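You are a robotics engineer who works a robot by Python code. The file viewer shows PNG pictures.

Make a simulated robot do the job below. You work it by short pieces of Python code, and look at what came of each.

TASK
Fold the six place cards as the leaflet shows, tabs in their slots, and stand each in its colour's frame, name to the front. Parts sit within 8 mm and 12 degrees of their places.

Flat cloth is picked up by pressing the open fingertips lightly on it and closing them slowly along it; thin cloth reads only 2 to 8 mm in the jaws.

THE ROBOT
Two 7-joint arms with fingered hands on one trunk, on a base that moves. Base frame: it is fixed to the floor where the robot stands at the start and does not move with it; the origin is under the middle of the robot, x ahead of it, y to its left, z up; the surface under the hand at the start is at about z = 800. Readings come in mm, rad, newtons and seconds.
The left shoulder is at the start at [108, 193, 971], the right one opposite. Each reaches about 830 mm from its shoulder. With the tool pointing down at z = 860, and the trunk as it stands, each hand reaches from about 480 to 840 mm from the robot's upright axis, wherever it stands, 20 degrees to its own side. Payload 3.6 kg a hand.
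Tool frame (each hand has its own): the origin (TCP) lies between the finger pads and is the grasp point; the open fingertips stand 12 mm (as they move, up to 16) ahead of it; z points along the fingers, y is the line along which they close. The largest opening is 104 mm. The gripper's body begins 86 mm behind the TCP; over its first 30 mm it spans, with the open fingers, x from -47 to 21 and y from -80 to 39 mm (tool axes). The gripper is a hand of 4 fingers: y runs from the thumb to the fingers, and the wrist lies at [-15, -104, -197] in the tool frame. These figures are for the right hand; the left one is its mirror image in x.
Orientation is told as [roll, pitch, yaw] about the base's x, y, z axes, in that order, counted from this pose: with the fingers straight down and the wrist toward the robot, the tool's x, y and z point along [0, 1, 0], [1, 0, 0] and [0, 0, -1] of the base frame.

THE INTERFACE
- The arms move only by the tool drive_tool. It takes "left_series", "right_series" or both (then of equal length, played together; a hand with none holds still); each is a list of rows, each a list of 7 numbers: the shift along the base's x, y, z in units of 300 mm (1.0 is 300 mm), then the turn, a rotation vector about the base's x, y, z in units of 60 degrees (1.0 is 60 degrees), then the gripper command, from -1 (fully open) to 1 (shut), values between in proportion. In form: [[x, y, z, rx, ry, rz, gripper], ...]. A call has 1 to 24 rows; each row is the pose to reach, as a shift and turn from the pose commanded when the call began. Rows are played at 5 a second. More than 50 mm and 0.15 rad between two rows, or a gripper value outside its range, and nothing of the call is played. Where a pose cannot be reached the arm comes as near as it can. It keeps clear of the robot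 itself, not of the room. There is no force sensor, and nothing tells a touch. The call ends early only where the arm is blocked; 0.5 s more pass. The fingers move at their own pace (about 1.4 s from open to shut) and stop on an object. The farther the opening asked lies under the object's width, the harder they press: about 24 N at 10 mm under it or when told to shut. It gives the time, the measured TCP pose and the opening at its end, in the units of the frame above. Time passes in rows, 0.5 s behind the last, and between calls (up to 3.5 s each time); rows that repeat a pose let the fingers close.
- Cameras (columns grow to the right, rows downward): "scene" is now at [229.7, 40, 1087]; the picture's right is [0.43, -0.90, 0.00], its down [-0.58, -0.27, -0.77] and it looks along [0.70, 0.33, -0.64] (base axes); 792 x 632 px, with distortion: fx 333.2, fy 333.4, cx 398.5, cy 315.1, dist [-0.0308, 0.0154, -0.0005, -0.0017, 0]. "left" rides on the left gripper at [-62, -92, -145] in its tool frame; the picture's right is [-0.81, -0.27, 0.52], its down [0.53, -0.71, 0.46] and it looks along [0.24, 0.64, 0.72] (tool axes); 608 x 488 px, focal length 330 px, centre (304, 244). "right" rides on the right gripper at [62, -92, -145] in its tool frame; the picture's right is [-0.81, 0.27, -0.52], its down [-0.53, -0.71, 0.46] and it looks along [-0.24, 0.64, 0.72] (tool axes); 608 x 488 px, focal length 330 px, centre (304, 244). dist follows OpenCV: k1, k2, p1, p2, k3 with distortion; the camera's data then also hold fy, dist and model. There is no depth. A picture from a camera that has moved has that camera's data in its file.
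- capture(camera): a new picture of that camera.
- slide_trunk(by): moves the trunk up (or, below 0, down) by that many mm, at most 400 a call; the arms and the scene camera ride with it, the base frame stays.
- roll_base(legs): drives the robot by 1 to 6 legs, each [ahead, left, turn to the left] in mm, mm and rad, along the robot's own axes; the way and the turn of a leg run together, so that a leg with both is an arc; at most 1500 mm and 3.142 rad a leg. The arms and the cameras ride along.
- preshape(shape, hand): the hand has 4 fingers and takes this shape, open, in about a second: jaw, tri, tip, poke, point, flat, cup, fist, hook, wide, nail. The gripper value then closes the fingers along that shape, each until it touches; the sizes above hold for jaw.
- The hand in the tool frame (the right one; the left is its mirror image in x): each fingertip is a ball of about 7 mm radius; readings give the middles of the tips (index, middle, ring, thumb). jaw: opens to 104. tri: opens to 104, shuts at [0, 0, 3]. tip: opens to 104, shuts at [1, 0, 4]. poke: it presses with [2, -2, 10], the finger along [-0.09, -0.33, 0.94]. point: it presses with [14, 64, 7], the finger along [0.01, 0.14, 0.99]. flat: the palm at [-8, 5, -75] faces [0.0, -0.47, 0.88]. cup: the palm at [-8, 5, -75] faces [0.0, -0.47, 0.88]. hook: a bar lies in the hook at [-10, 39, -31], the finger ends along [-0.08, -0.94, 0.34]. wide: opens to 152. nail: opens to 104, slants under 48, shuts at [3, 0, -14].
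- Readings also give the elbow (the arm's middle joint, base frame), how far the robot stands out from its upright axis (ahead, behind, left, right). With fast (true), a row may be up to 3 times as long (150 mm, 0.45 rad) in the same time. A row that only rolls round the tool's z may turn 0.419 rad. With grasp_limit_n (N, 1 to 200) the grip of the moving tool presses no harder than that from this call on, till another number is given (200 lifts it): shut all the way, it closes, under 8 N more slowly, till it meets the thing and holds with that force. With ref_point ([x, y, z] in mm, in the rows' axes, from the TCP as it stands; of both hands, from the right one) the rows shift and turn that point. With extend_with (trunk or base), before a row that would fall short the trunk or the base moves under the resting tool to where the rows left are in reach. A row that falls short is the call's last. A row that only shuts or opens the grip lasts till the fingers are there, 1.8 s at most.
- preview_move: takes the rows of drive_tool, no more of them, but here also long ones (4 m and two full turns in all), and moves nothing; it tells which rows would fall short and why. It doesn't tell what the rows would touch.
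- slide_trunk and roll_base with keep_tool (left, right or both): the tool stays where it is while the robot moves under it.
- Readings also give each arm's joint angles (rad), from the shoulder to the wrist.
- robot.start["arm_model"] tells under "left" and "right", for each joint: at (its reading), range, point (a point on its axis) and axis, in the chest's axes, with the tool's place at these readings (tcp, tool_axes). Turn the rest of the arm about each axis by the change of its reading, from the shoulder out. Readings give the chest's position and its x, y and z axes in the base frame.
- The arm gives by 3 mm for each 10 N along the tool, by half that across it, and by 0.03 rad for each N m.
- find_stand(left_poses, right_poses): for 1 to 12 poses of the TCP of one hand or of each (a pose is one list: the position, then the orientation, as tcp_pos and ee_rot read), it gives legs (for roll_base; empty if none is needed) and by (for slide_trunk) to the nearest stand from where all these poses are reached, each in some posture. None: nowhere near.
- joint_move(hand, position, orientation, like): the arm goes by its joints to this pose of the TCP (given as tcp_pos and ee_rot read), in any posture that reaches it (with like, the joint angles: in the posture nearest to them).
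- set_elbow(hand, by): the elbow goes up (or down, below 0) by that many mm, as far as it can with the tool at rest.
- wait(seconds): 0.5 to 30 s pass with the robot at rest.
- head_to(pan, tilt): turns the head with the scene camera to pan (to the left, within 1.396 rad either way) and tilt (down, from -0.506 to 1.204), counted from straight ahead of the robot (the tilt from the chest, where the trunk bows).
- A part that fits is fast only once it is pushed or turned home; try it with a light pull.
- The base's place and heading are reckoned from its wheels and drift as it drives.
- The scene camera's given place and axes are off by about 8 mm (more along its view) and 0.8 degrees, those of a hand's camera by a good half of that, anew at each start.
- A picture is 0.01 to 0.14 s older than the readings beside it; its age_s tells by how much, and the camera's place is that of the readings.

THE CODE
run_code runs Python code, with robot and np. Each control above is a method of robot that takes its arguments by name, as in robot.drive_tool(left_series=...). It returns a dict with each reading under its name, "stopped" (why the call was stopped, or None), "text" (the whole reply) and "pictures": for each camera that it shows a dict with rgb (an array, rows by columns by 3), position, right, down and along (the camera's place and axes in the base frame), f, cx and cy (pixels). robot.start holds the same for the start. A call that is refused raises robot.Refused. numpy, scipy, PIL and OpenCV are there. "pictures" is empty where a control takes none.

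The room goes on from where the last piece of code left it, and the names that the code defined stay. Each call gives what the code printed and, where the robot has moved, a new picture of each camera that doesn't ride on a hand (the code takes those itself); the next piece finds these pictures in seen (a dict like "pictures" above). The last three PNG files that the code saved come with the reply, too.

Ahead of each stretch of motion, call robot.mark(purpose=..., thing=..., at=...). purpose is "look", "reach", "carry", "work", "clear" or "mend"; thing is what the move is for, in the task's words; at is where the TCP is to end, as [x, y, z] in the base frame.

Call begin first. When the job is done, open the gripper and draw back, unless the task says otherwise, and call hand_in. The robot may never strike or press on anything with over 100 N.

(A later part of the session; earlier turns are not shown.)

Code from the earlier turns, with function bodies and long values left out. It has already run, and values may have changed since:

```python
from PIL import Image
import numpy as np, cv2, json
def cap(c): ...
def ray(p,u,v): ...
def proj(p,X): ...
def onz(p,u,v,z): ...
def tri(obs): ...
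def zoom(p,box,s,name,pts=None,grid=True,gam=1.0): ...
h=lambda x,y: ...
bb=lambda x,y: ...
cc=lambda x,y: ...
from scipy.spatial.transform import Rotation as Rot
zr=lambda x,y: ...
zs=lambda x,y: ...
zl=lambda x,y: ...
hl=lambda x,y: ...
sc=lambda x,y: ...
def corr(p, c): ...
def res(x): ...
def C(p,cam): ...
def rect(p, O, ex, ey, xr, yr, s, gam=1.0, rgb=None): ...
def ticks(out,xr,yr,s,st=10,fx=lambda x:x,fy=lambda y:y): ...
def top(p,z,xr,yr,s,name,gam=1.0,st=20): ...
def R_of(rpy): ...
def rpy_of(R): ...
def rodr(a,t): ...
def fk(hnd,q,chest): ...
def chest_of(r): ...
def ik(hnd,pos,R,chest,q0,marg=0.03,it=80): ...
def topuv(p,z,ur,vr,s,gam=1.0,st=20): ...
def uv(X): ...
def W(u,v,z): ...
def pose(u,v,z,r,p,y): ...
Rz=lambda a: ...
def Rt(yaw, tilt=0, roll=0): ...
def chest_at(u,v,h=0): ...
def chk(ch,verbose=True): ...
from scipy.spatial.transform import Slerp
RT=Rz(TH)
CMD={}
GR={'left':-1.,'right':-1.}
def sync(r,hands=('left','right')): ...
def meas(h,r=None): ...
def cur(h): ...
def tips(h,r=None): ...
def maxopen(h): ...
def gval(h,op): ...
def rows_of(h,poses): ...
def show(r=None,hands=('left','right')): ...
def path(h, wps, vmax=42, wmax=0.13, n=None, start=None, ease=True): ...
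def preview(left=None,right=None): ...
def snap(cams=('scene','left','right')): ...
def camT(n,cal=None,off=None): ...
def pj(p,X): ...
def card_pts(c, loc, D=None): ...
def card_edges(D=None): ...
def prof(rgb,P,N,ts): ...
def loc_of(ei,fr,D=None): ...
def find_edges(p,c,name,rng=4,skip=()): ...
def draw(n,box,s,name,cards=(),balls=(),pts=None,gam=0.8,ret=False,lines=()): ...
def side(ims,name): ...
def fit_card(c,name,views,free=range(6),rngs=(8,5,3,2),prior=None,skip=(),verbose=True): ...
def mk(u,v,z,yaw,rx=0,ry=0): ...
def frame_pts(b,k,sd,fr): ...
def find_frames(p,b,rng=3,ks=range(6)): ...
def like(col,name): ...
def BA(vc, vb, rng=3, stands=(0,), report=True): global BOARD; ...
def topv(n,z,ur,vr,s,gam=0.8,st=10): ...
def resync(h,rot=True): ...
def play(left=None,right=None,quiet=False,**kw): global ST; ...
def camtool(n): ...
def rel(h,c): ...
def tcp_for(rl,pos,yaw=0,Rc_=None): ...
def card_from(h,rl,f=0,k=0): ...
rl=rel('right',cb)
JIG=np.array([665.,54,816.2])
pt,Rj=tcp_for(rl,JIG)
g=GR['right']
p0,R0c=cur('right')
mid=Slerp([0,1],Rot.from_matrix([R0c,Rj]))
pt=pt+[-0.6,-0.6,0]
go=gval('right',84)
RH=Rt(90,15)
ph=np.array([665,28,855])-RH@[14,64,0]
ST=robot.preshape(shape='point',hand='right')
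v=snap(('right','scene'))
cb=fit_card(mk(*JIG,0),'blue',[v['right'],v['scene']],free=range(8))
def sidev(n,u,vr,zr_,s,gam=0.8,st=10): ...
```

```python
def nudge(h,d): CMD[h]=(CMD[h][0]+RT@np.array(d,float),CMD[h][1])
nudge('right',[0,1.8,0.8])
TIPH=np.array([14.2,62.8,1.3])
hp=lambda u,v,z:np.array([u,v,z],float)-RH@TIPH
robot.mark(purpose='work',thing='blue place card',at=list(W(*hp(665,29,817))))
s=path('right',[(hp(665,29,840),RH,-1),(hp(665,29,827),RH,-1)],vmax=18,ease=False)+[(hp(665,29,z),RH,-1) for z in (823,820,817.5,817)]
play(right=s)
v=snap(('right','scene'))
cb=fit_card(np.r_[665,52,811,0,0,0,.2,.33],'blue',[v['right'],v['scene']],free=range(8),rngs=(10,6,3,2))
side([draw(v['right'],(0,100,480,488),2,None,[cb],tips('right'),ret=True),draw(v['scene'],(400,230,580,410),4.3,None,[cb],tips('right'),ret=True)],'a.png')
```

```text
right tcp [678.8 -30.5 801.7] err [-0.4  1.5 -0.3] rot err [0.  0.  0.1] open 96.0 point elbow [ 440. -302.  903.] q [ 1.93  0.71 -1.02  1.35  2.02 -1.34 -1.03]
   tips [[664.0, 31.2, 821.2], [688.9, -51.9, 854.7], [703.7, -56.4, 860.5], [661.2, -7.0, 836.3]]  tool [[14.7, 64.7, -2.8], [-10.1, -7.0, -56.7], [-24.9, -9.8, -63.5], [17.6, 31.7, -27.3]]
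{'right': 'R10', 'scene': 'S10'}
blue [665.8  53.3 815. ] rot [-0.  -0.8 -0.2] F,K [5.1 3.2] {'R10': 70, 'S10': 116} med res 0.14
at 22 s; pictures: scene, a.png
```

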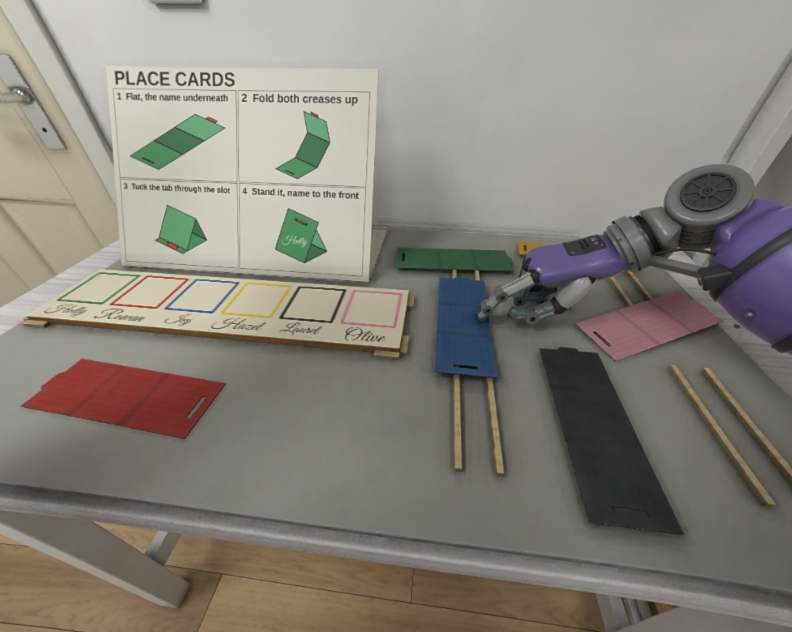

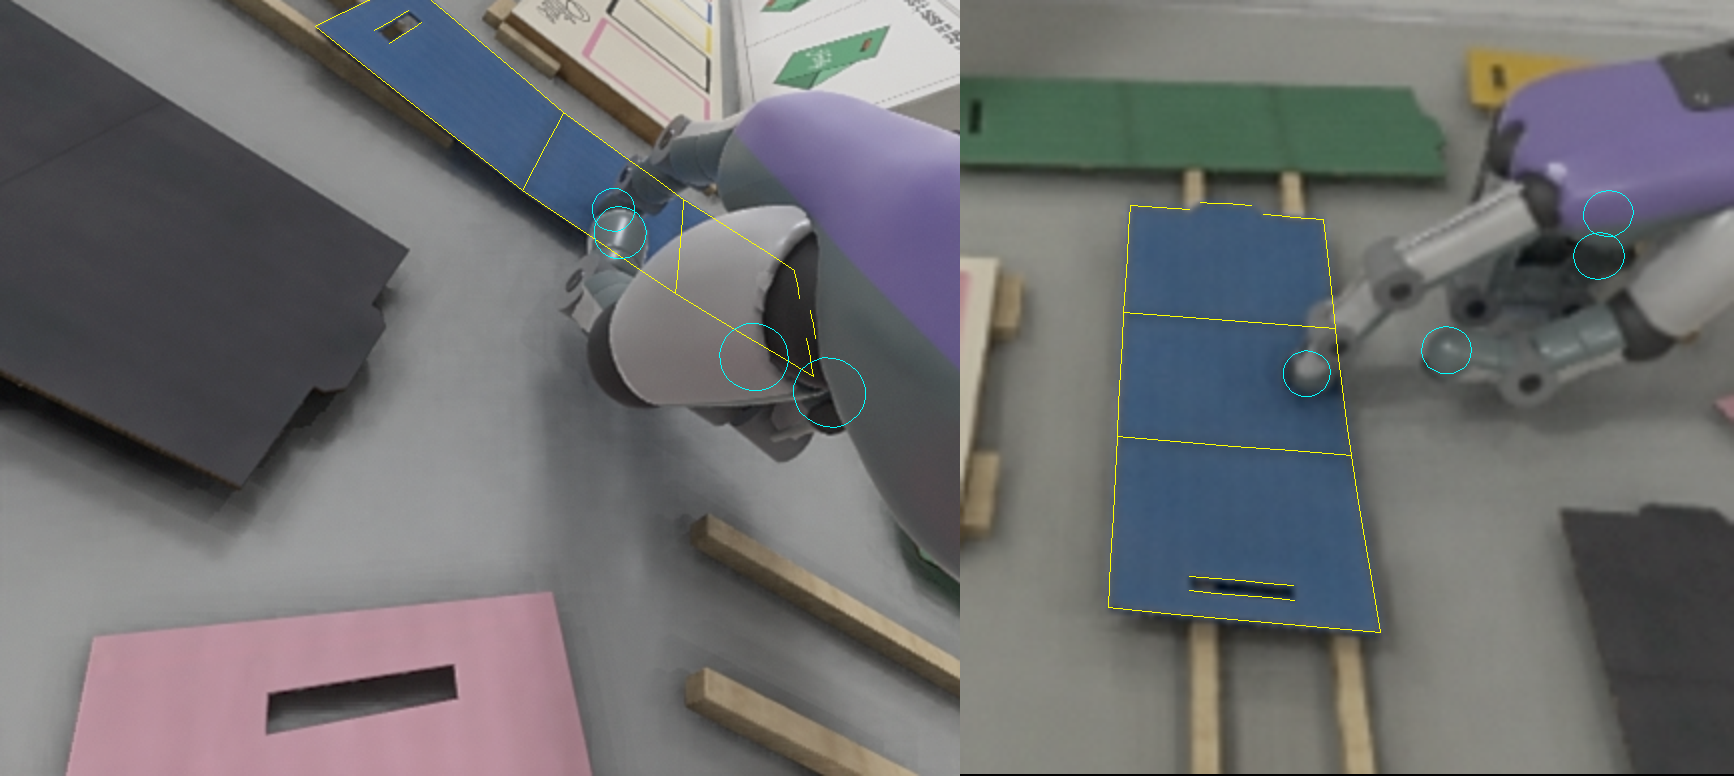

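```python
play(right=[(hp(665,29-0.2*i,817-1.5*i),RH,-1) for i in (1,2,3,4)])
v=snap(('right','scene'))
cb=fit_card(cb,'blue',[v['right'],v['scene']],free=range(8),rngs=(10,6,3,2))
side([draw(v['right'],(0,50,480,438),2,None,[cb],tips('right'),ret=True),draw(v['scene'],(420,230,600,410),4.3,None,[cb],tips('right'),ret=True)],'a.png')
```

```text
right tcp [677.5 -31.5 798.9] err [-1.7  1.3  2.9] rot err [ 0.4 -0.  -0. ] open 0.1 point elbow [ 434. -302.  898.] q [ 1.92  0.71 -1.02  1.35  2.02 -1.34 -1.04]
   tips [[663.7, 29.7, 817.2], [687.6, -53.3, 851.7], [702.4, -57.8, 857.5], [659.9, -8.2, 833.6]]  tool [[13.9, 63.9, -1.4], [-10.1, -7.0, -56.7], [-24.9, -9.8, -63.5], [17.6, 31.7, -27.3]]
{'right': 'R11', 'scene': 'S11'}
blue [664.3  53.  809.8] rot [-0.1 -0.6  0. ] F,K [16.9 22. ] {'R11': 71, 'S11': 116} med res 0.15
at 23 s; pictures: scene, a.png
```

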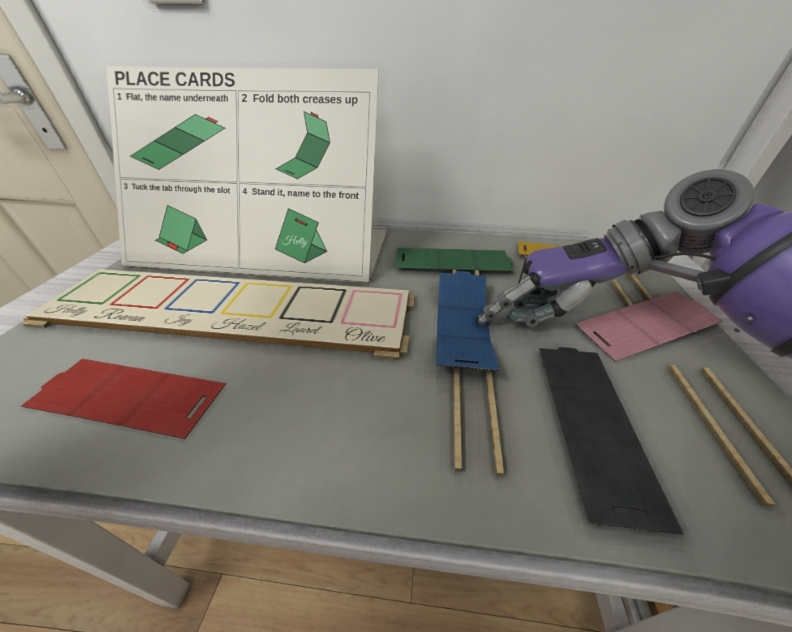

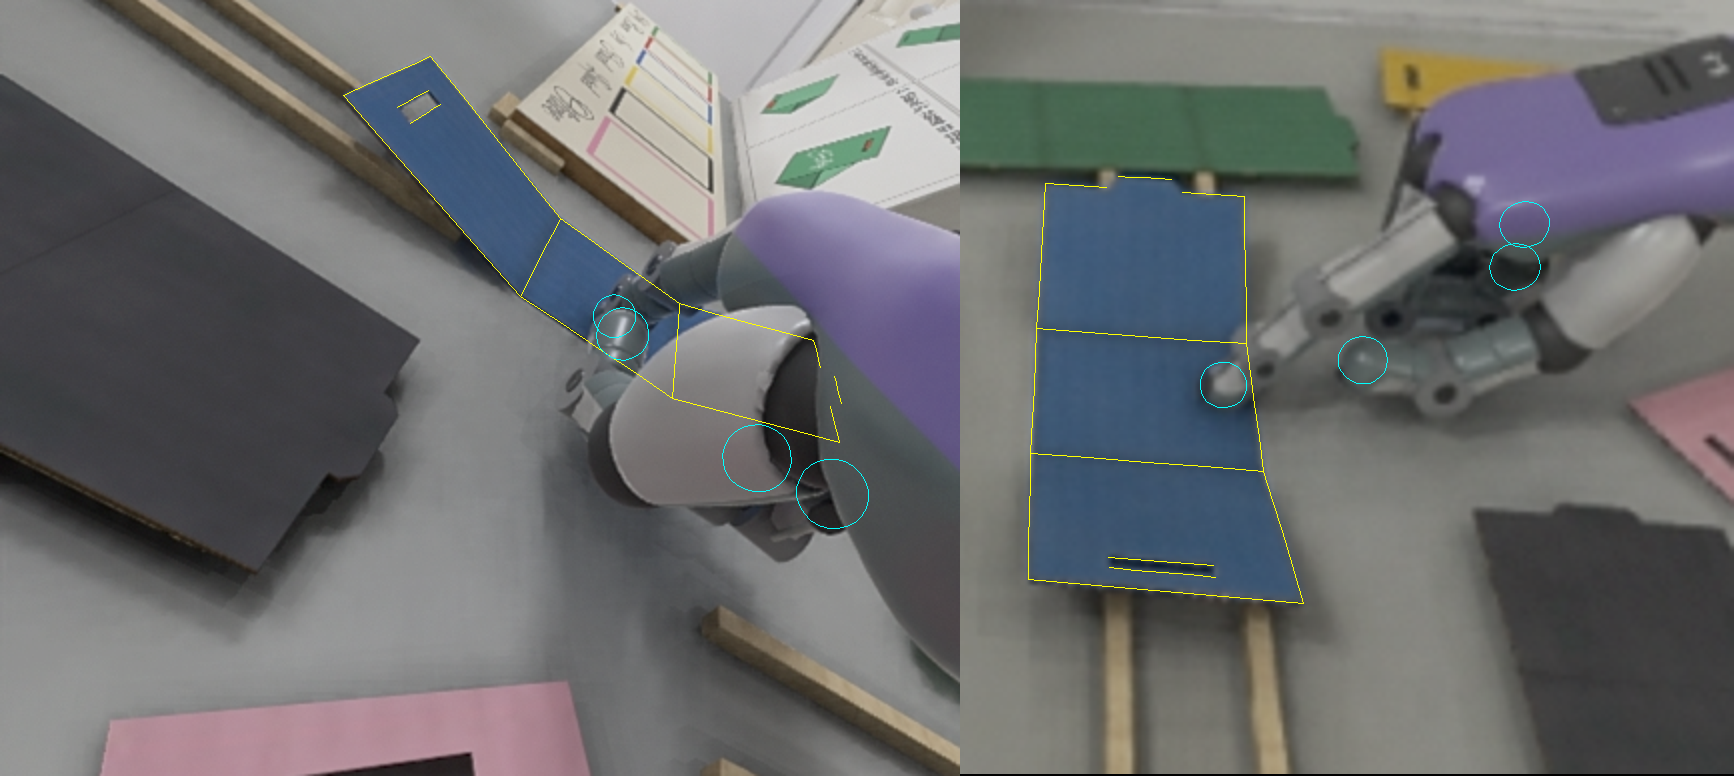

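```python
BC=np.array([664.3,53.,809.8]);VT=45.3
def kpt(th,s,n=8.): 
    t=np.radians(th);return np.array([BC[0]+30+s*np.cos(t)+n*np.sin(t),VT,BC[2]+s*np.sin(t)-n*np.cos(t)])
def fpt(th,s,n=8.5):
    t=np.radians(th);return np.array([BC[0]-30-s*np.cos(t)-n*np.sin(t),VT,BC[2]+s*np.sin(t)-n*np.cos(t)])
def by_fing(P,R,op): return (np.array(P)-R@[0,op/2+7,4],R,gval('left',op))
def by_thumb(P,R,op): return (np.array(P)-R@[0,-op/2-7.5,3],R,gval('left',op))
sync(ST,('left',))
A=np.array([BC[0]+101.5,VT,BC[2]+15.5])
wp=[((660,170,965),Rt(0),gval('left',70)),by_fing(A+[0,0,25],Rt(0),56)]
s=path('left',wp,vmax=42)
preview(left=s)
robot.mark(purpose='reach',thing='blue place card',at=list(W(*wp[-1][0])))
play(left=s+[s[-1]]);show(hands=('right',))
v=snap()
cb=fit_card(cb,'blue',list(v.values()),free=range(8),rngs=(4,3,2))
side([draw(v['left'],(150,100,608,488),2,None,[cb],tips('left'),ret=True),draw(v['scene'],(380,180,600,410),3.4,None,[cb],tips('left'),ret=True)],'a.png')
```

```text
every row is in reach
left fingertips at the last pose, as now bent (base frame): [[775.0, 152.0, 852.0], [774.0, 169.0, 851.0], [772.0, 186.0, 855.0], [658.0, 141.0, 853.0]]
left tcp [729.1  47.8 854.6] err [-1.7  2.5  0.3] rot err [ 0.1 -0.1 -0.3] open 56.6 jaw elbow [ 501.  322. 1008.] q [ 2.38  0.26 -1.48  1.47  1.07 -1.48  1.21]
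   tips [[764.9, 41.6, 851.3], [763.9, 58.6, 850.5], [765.5, 75.4, 854.8], [693.6, 47.8, 851.0]]  tool [[-6.1, 35.8, 3.4], [10.9, 34.7, 4.2], [27.7, 36.2, -0.1], [-0.2, -35.5, 3.5]]
right tcp [677.4 -31.4 798.6] err [-1.8  1.4  2.6] rot err [ 0.5 -0.  -0. ] open 0.1 point elbow [ 435. -305.  897.] q [ 1.92  0.71 -1.02  1.36  2.02 -1.34 -1.04]
   tips [[662.9, 29.4, 815.2], [687.4, -53.3, 851.4], [702.2, -57.8, 857.2], [659.8, -8.1, 833.4]]  tool [[14.5, 63.0, 0.2], [-10.1, -7.0, -56.7], [-24.9, -9.8, -63.5], [17.6, 31.7, -27.3]]
{'scene': 'S12', 'left': 'L12', 'right': 'R12'}
blue [664.3  52.4 808.9] rot [-0.1  1.5 -0.1] F,K [14.7 26.8] {'S12': 110, 'L12': 45, 'R12': 68} med res 0.19
at 27 s; pictures: scene, a.png
```

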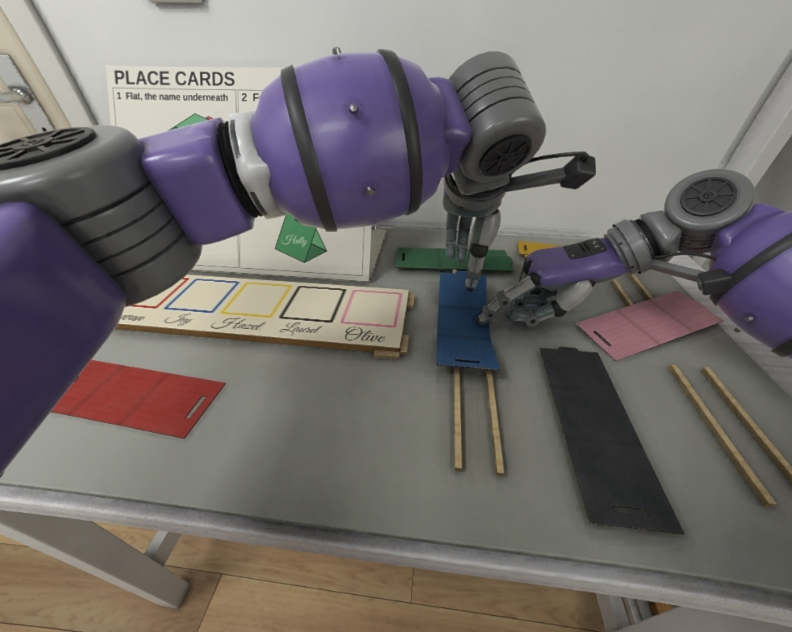

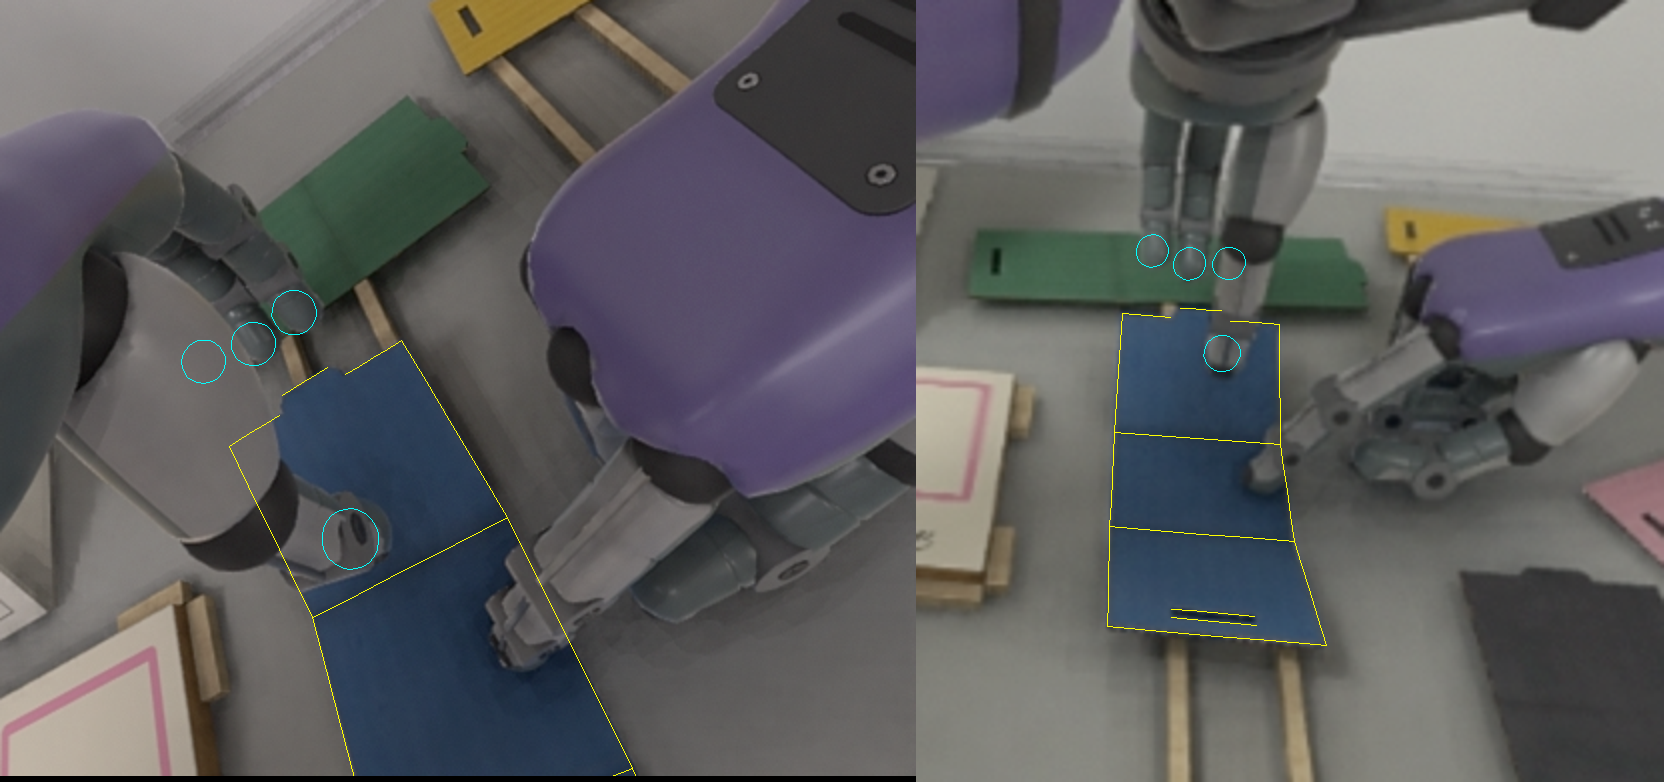

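```python
nudge('left',[-1.2,2.0,0.3])
BC=np.array([664.3,52.6,809.5])
robot.mark(purpose='work',thing='blue place card, tab panel',at=list(W(*by_fing(kpt(70,54),Rt(0),56)[0])))
R0_=Rt(0)
s=[by_fing(A+[0,0,z],R0_,56) for z in (17,8,2,0)]+[by_fing(A+[-6,0,0],R0_,56),by_fing(A+[-12,0,0.5],R0_,56)]
s+=[by_fing(kpt(t,sv),R0_,56) for t,sv in ((27,59),(33,58.5),(40,58),(47,57),(55,56),(63,55),(70,54))]
play(left=s);show(hands=('right',))
v=snap()
cb[7]=np.radians(70)
cb=fit_card(cb,'blue',list(v.values()),free=range(8),rngs=(12,8,4,3,2))
def view3(v,cards,name='a.png',boxS=(390,200,590,400)):
    side([draw(v['left'],(150,120,550,488),1.6,None,cards,tips('left'),ret=True),draw(v['scene'],boxS,3.,None,cards,tips('left'),ret=True),draw(v['right'],(130,0,460,300),1.9,None,cards,tips('left'),ret=True)],name)
view3(v,[cb])
```

```text
left tcp [685.4  43.2 863.1] err [ 0.1 -2.1  1.6] rot err [-0.1 -0.1 -0.3] open 56.7 jaw elbow [ 499.  333. 1015.] q [ 2.4   0.3  -1.46  1.66  1.08 -1.57  1.33]
   tips [[721.2, 36.9, 859.8], [721.6, 53.8, 858.9], [721.7, 70.7, 863.2], [649.9, 43.2, 859.5]]  tool [[-6.1, 35.8, 3.4], [10.8, 36.1, 4.3], [27.7, 36.2, -0.1], [-0.2, -35.5, 3.5]]
right tcp [677.4 -31.4 798.7] err [-1.8  1.4  2.7] rot err [0.5 0.  0.1] open 0.1 point elbow [ 435. -301.  898.] q [ 1.92  0.71 -1.02  1.35  2.02 -1.34 -1.04]
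   tips [[662.9, 29.3, 815.3], [687.6, -53.3, 851.5], [702.4, -57.8, 857.3], [659.8, -8.2, 833.5]]  tool [[14.5, 63.0, 0.2], [-10.1, -7.0, -56.7], [-24.9, -9.8, -63.5], [17.6, 31.7, -27.3]]
{'scene': 'S13', 'left': 'L13', 'right': 'R13'}
blue [664.3  52.  808.9] rot [-0.1  1.5  0. ] F,K [14.7 66.2] {'S13': 103, 'L13': 50, 'R13': 69} med res 0.27
at 30 s; pictures: scene, a.png
```

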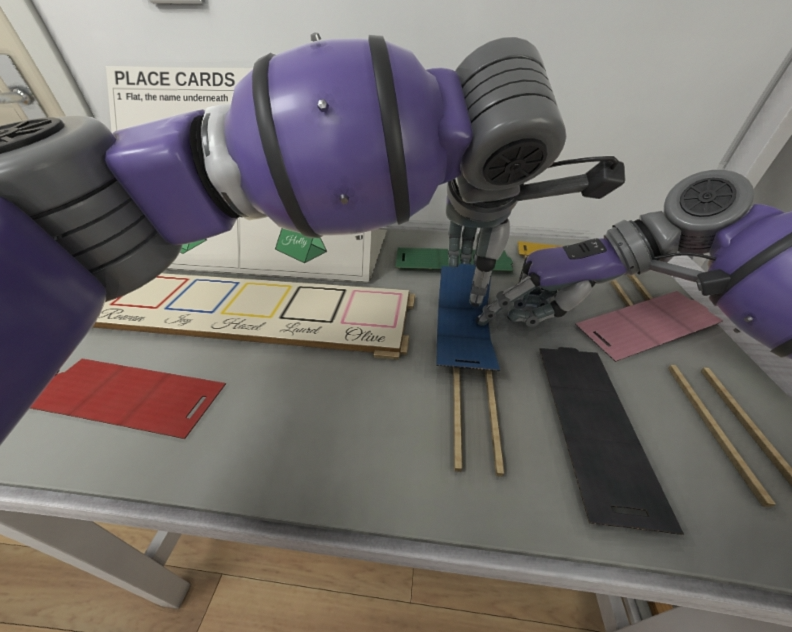

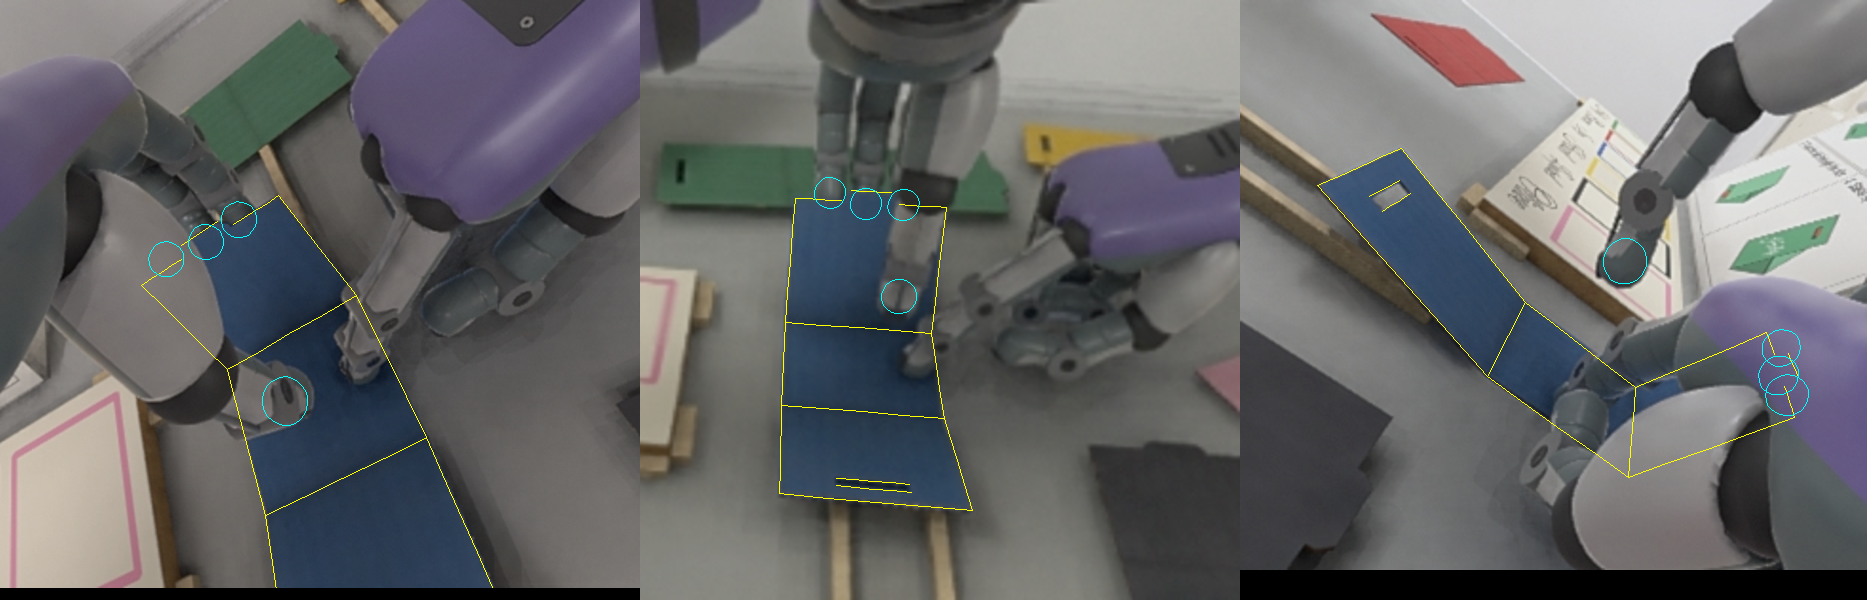

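```python
robot.mark(purpose='work',thing='blue place card, tab panel',at=list(W(*by_fing(kpt(128,46),Rt(0),56)[0])))
s=[by_fing(kpt(t,sv),R0_,56) for t,sv in ((79,52),(88,50),(97,48),(106,47),(114,46),(122,46),(128,46))]
play(left=s)
v=snap()
cb[2]=809.3;cb[3:5]=0;cb[7]=np.radians(123)
cb=fit_card(cb,'blue',list(v.values()),free=[0,1,5,6,7],rngs=(12,8,4,3,2))
view3(v,[cb])
```

```text
left tcp [637.1  42.9 856.8] err [-0.1 -2.4  2.1] rot err [ 0.1 -0.2 -0.3] open 57.1 jaw elbow [ 499.  340. 1010.] q [ 2.38  0.33 -1.44  1.85  1.08 -1.66  1.47]
   tips [[672.9, 36.6, 853.5], [673.3, 53.5, 852.7], [672.0, 70.9, 857.0], [601.7, 42.8, 853.2]]  tool [[-6.1, 35.8, 3.4], [10.8, 36.1, 4.3], [28.2, 34.7, 0.0], [-0.2, -35.5, 3.5]]
{'scene': 'S14', 'left': 'L14', 'right': 'R14'}
blue [664.4  52.2 809.3] rot [0.  0.  0.3] F,K [ 16.8 123.8] {'S14': 95, 'L14': 59, 'R14': 68} med res 0.31
at 32 s; pictures: scene, a.png
```

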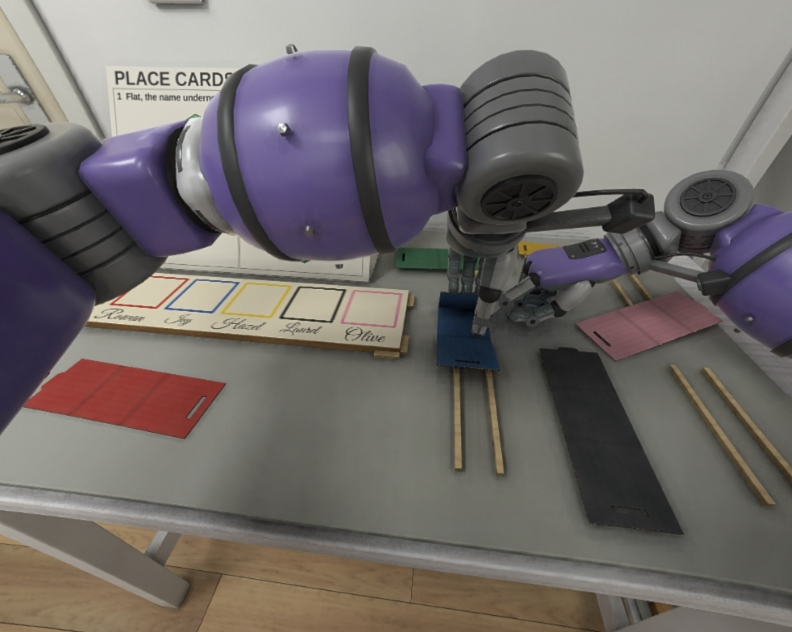

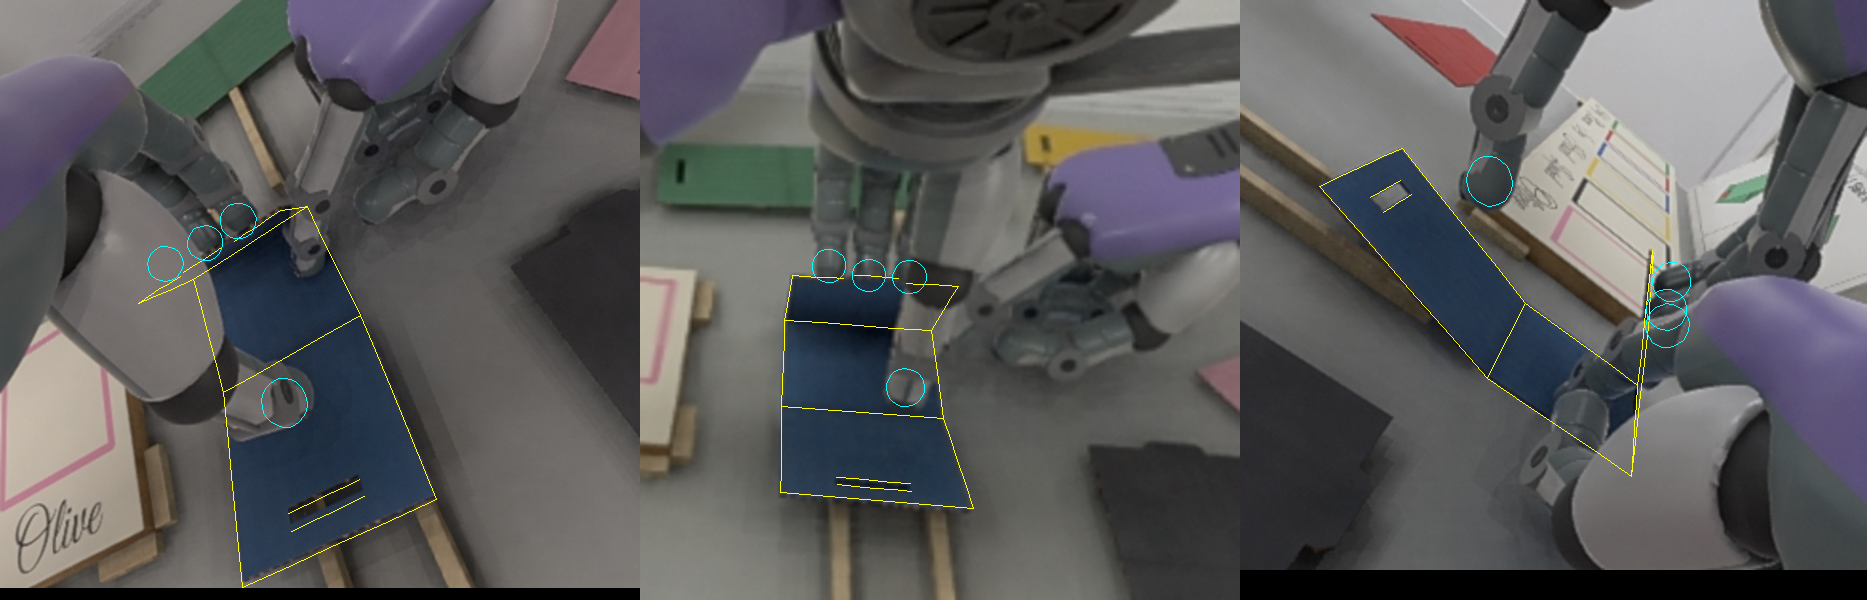

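```python
nudge('left',[0,-2.0,1.5])
P3=lambda x,z:np.array([BC[0]+x,VT,BC[2]+z])
robot.mark(purpose='clear',thing='blue place card, tab panel',at=list(W(*by_fing(P3(32,80),Rt(0,8),56)[0])))
s=[by_fing(kpt(t,sv),R0_,56) for t,sv in ((119,50),(110,55),(101,61))]+[by_fing(P3(32,71),Rt(0,3),56),by_fing(P3(32,80),Rt(0,8),56)]
play(left=s)
v=snap()
best=None
for k0 in (80,95,110,120):
    cb[7]=np.radians(k0)
    c_=fit_card(cb,'blue',list(v.values()),free=[0,1,5,6,7],rngs=(12,8,4,3,2))
cb=c_
view3(v,[cb])
```

```text
left tcp [661.6  46.7 888.3] err [ 0.6  1.4 -0.3] rot err [-0.1  0.2 -0.1] open 56.3 jaw elbow [ 493.  345. 1025.] q [ 2.43  0.34 -1.44  1.85  0.99 -1.64  1.46]
   tips [[696.3, 40.9, 889.0], [696.7, 58.4, 889.2], [696.1, 74.8, 893.0], [626.9, 46.5, 880.0]]  tool [[-5.7, 34.4, 4.0], [11.8, 34.8, 3.8], [28.2, 34.7, 0.0], [-0.2, -35.5, 3.5]]
{'scene': 'S15', 'left': 'L15', 'right': 'R15'}
blue [664.3  51.6 809.3] rot [0. 0. 0.] F,K [16.6 64.1] {'S15': 101, 'L15': 66, 'R15': 70} med res 0.50
blue [664.3  51.6 809.3] rot [0. 0. 0.] F,K [16.6 64.1] {'S15': 101, 'L15': 66, 'R15': 70} med res 0.50
blue [664.3  52.  809.3] rot [0.  0.  0.4] F,K [ 16.7 105.4] {'S15': 92, 'L15': 40, 'R15': 70} med res 0.50
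blue [664.3  52.  809.3] rot [0.  0.  0.3] F,K [ 16.7 112. ] {'S15': 90, 'L15': 42, 'R15': 69} med res 0.52
at 33 s; pictures: scene, a.png
```

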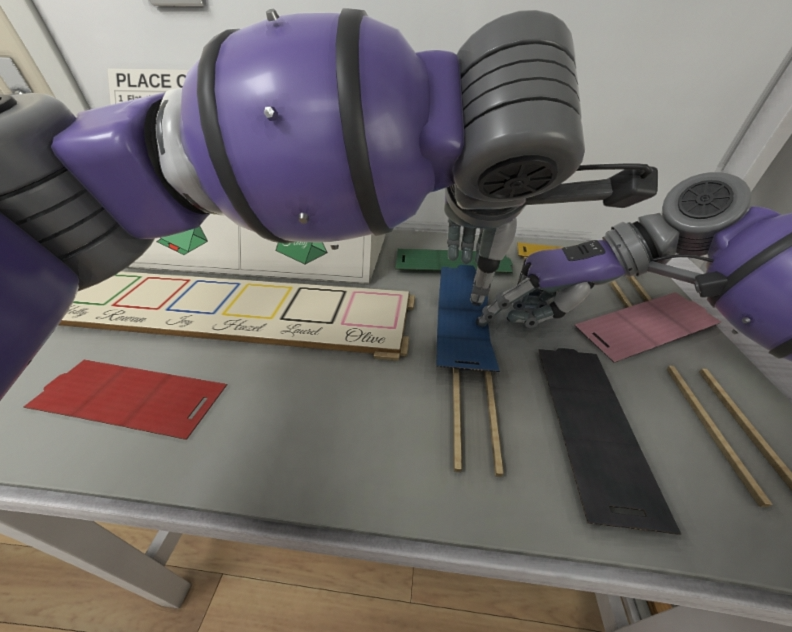

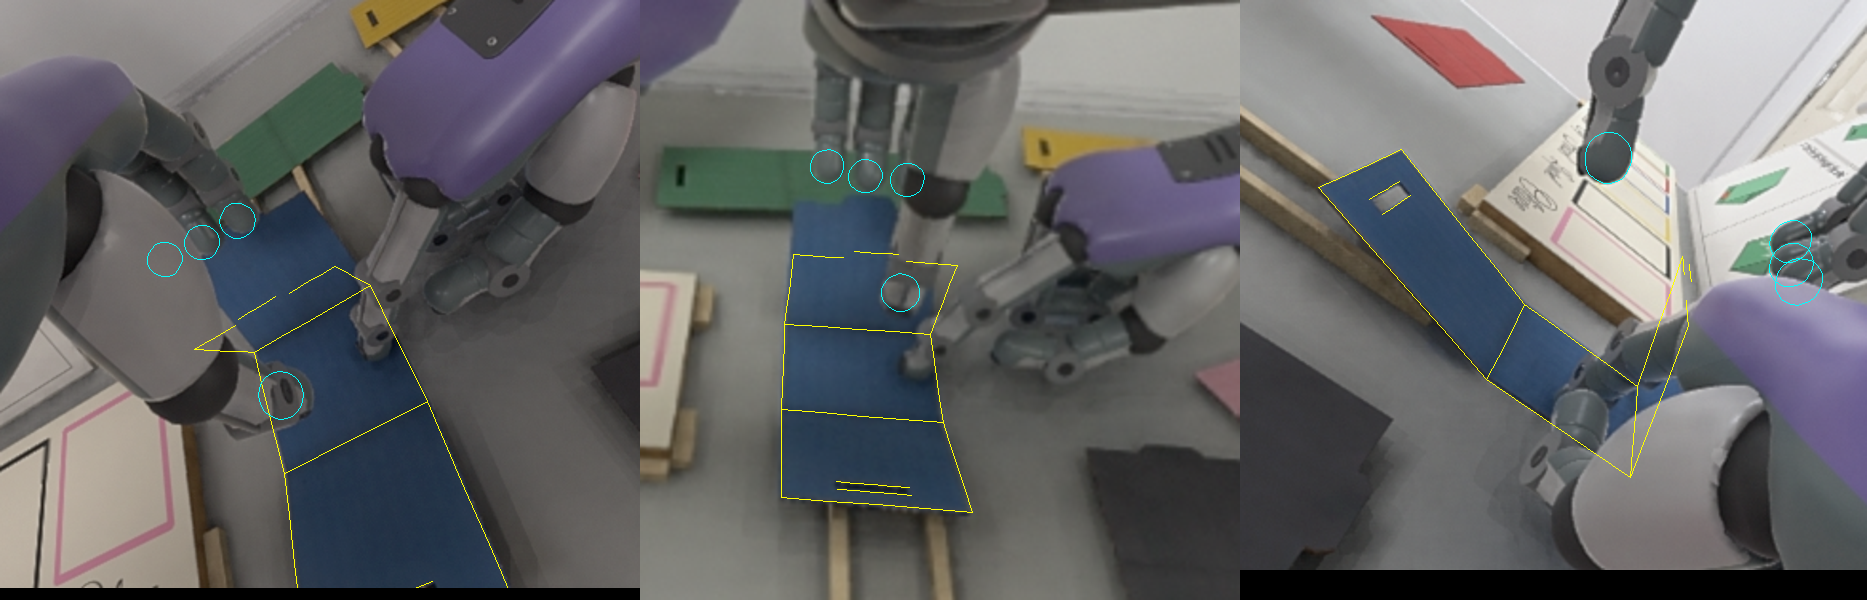

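```python
nudge('left',[0,1.0,0])
R12=Rt(0,12)
s1=path('left',[by_thumb(P3(-95,62),R12,60),by_thumb(P3(-114,32),R12,60),by_thumb(P3(-114,11.5),R12,60)],vmax=22)
s2=[by_thumb(P3(-108,11.5),R12,60)]+[by_thumb(fpt(t,sv,n),R12,60) for t,sv,n in ((17,73,9.9),(22,71.5,9.5),(29,70.5,9.2),(37,69.5,9),(45,68.5,8.5),(53,67.5,8.5),(61,66,8.5),(69,63,8.5),(77,59,8.5))]
preview(left=s1+s2)
robot.mark(purpose='reach',thing='blue place card, slot panel',at=list(W(*s1[-1][0])))
play(left=s1)
v=snap()
cb[7]=np.radians(64)
view3(v,[cb])
```

```text
every row is in reach
left fingertips at the last pose, as now bent (base frame): [[672.0, 136.0, 878.0], [670.0, 153.0, 879.0], [667.0, 170.0, 882.0], [603.0, 132.0, 864.0]]
left tcp [588.7  44.3 831.3] err [ 2.4 -1.  -0.4] rot err [-0.3  0.  -0.2] open 59.0 jaw elbow [ 498.  343. 1005.] q [ 2.37  0.34 -1.56  2.18  0.85 -1.76  1.77]
   tips [[625.8, 38.4, 834.8], [626.0, 55.4, 835.4], [625.1, 71.1, 838.0], [552.0, 43.9, 819.8]]  tool [[-5.8, 37.0, 4.3], [11.2, 37.3, 3.7], [26.9, 36.9, 0.8], [-0.4, -38.3, 3.6]]
{'scene': 'S16', 'left': 'L16', 'right': 'R16'}
at 35 s; pictures: scene, a.png
```

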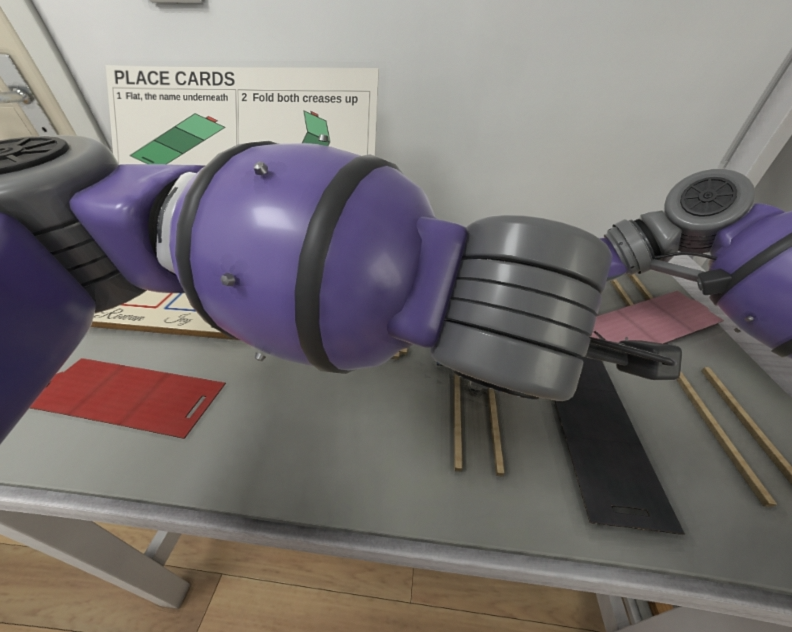

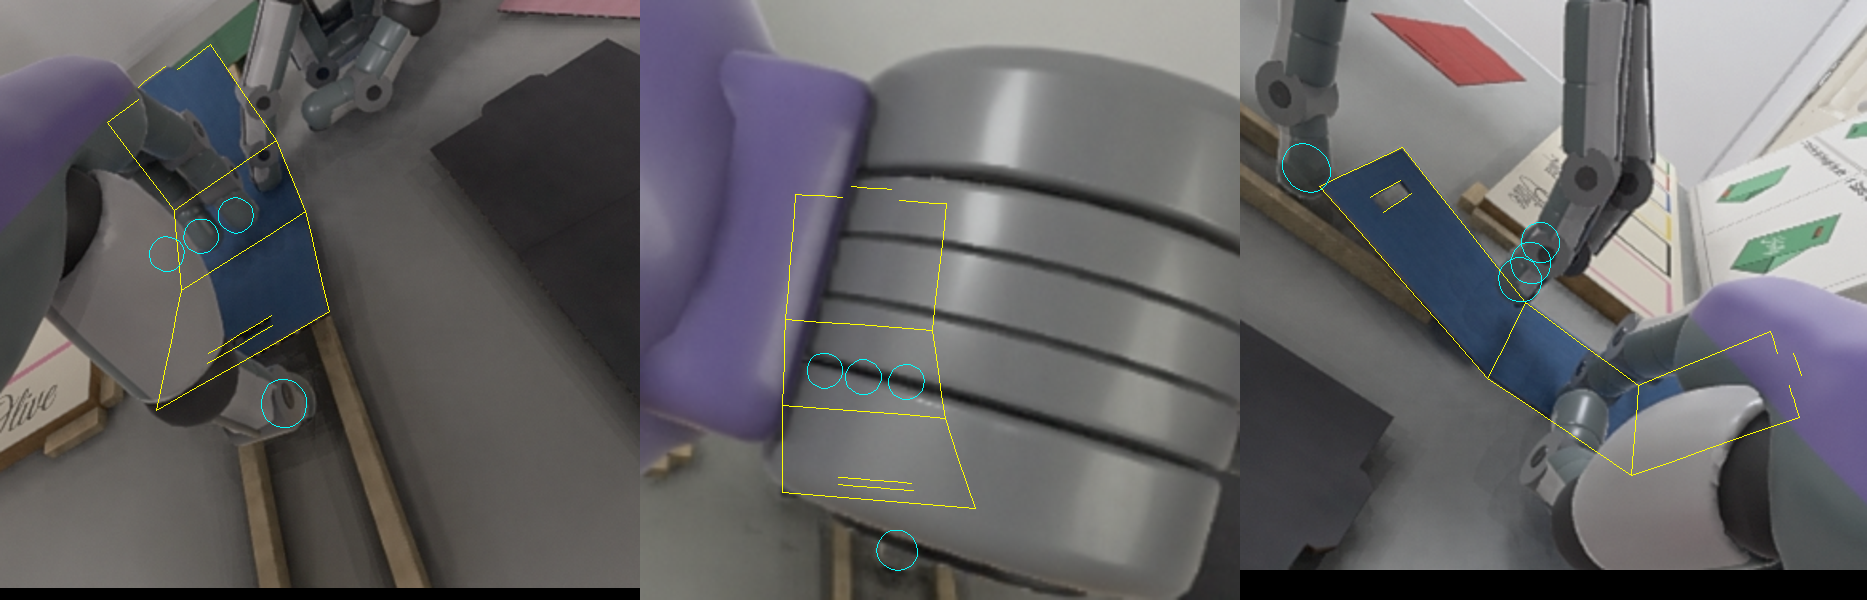

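```python
s2=[by_thumb(P3(-108,12),R12,60)]+[by_thumb(fpt(t,sv,n),R12,op) for t,sv,n,op in ((17,73,9.9,60),(22,71.5,9.5,60),(29,70.5,9.2,60),(37,69.5,9,60),(45,68.5,8.5,60),(53,67.5,8.5,60),(61,66,8.5,60),(69,63,8.5,64),(77,59,8.5,76),(84,56,8.5,88),(89,55,8.5,100),(90,55,8.5,104))]
robot.mark(purpose='work',thing='blue place card, slot panel',at=list(W(*s2[-1][0])))
play(left=s2)
v=snap()
cb[6]=np.radians(86)
cb=fit_card(cb,'blue',list(v.values()),free=[0,1,5,6,7],rngs=(12,8,4,3,2))
view3(v,[cb])
```

```text
left tcp [683.2  44.3 879. ] err [-0.1 -1.  -0.8] rot err [-0.3  0.  -0.2] open 96.0 jaw elbow [ 498.  344. 1024.] q [ 2.43  0.34 -1.51  1.83  0.9  -1.57  1.48]
   tips [[739.7, 38.3, 888.5], [742.5, 55.0, 887.8], [741.9, 71.3, 891.1], [618.7, 44.3, 866.1]]  tool [[-5.9, 57.2, 2.5], [10.8, 59.8, 3.6], [27.1, 59.8, 0.2], [-0.1, -65.8, -0.8]]
{'scene': 'S17', 'left': 'L17', 'right': 'R17'}
blue [665.   52.4 809.3] rot [0.  0.  0.1] F,K [91.6 60.7] {'S17': 79, 'L17': 65, 'R17': 19} med res 0.26
at 40 s; pictures: scene, a.png
```

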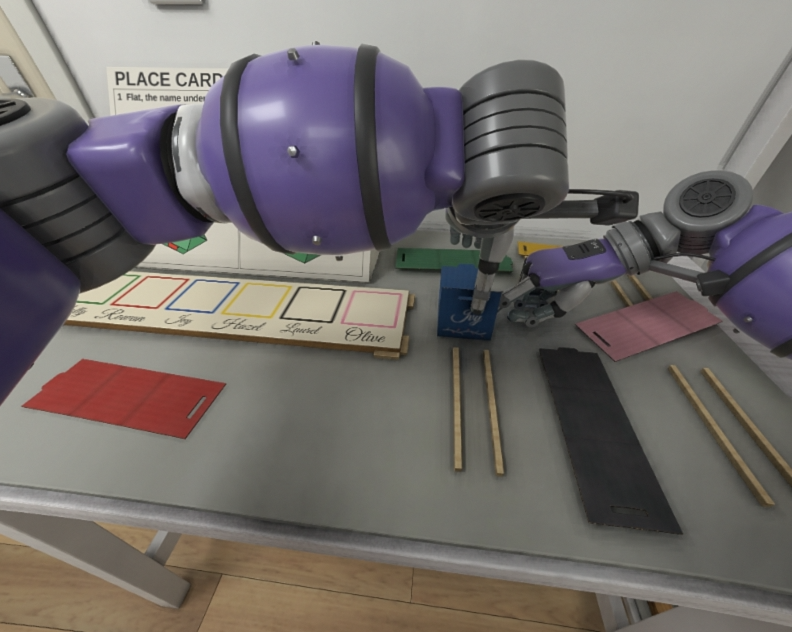

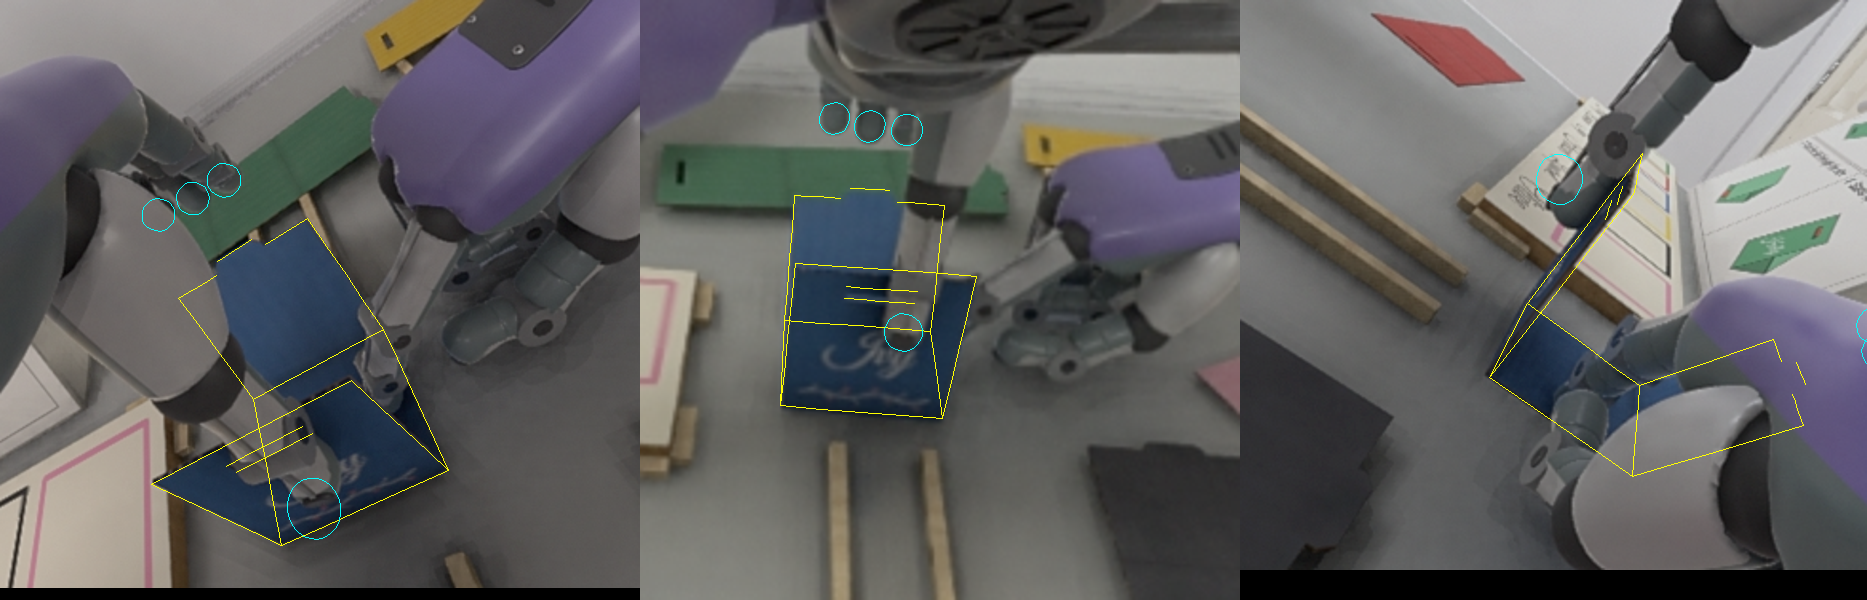

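```python
BC=np.array([664.7,52.3,809.3])
def pinch(ph,th,sf=46,sk=46):
    a=fpt(ph,sf,8.);b=kpt(th,sk,7.);op=(b[0]-a[0])-14.5
    return (np.array([(a[0]+b[0])/2,VT,(a[2]+b[2])/2+3.5]),Rt(0),gval('left',op))
s=[by_thumb(P3(-38.5,z),Rt(0,t),104) for z,t in ((53,8),(51,4),(49,0))]
s+=[pinch(*a) for a in ((92,56,48,58),(94,66,48,54),(96,75,48,51),(98,85,47,48),(100,94,47,47),(103,103,46,46),(106,111,46,46),(109,117,45,45))]
print([(round(x[0][0]-BC[0],1),round(x[0][2]-BC[2],1),round((1-x[2])*52,1)) for x in s])
robot.mark(purpose='work',thing='blue place card, tab into slot',at=list(W(*s[-1][0])))
play(left=s+[s[-1]]*2)
v=snap()
cb[6]=np.radians(109);cb[7]=np.radians(116)
cb=fit_card(cb,'blue',list(v.values()),free=[0,1,5,6,7],rngs=(12,8,4,3,2))
view3(v,[cb]);draw(v['right'],(240,60,420,260),5,'b.png',[],[],gam=0.6)
```

```text
[(np.float64(20.0), np.float64(64.3), 104.0), (np.float64(20.6), np.float64(58.1), 104.0), (np.float64(21.0), np.float64(52.0), 104.0), (np.float64(16.0), np.float64(49.7), 90.1), (np.float64(11.9), np.float64(51.0), 78.5), (np.float64(8.5), np.float64(51.5), 68.4), (np.float64(4.9), np.float64(50.9), 58.0), (np.float64(2.0), np.float64(51.0), 48.9), (np.float64(-0.5), np.float64(50.0), 39.4), (np.float64(-2.5), np.float64(49.4), 30.6), (np.float64(-3.6), np.float64(47.7), 24.2)]
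left tcp [663.5  45.  857.4] err [ 2.4 -0.3  0.4] rot err [ 0.2  0.1 -0. ] open 21.2 jaw elbow [ 499.  341. 1014.] q [ 2.39  0.32 -1.46  1.76  1.08 -1.6   1.4 ]
   tips [[670.3, 39.2, 857.4], [675.7, 54.1, 856.5], [679.5, 71.1, 857.2], [647.0, 44.2, 854.1]]  tool [[-5.8, 6.8, 0.0], [9.1, 12.2, 0.9], [26.1, 16.0, 0.3], [-0.8, -16.5, 3.3]]
{'scene': 'S18', 'left': 'L18', 'right': 'R18'}
blue [663.5  52.  809.3] rot [0.  0.  0.2] F,K [113.3 111.6] {'S18': 88, 'L18': 36, 'R18': 49} med res 0.40
at 43 s; pictures: scene, a.png, b.png
```

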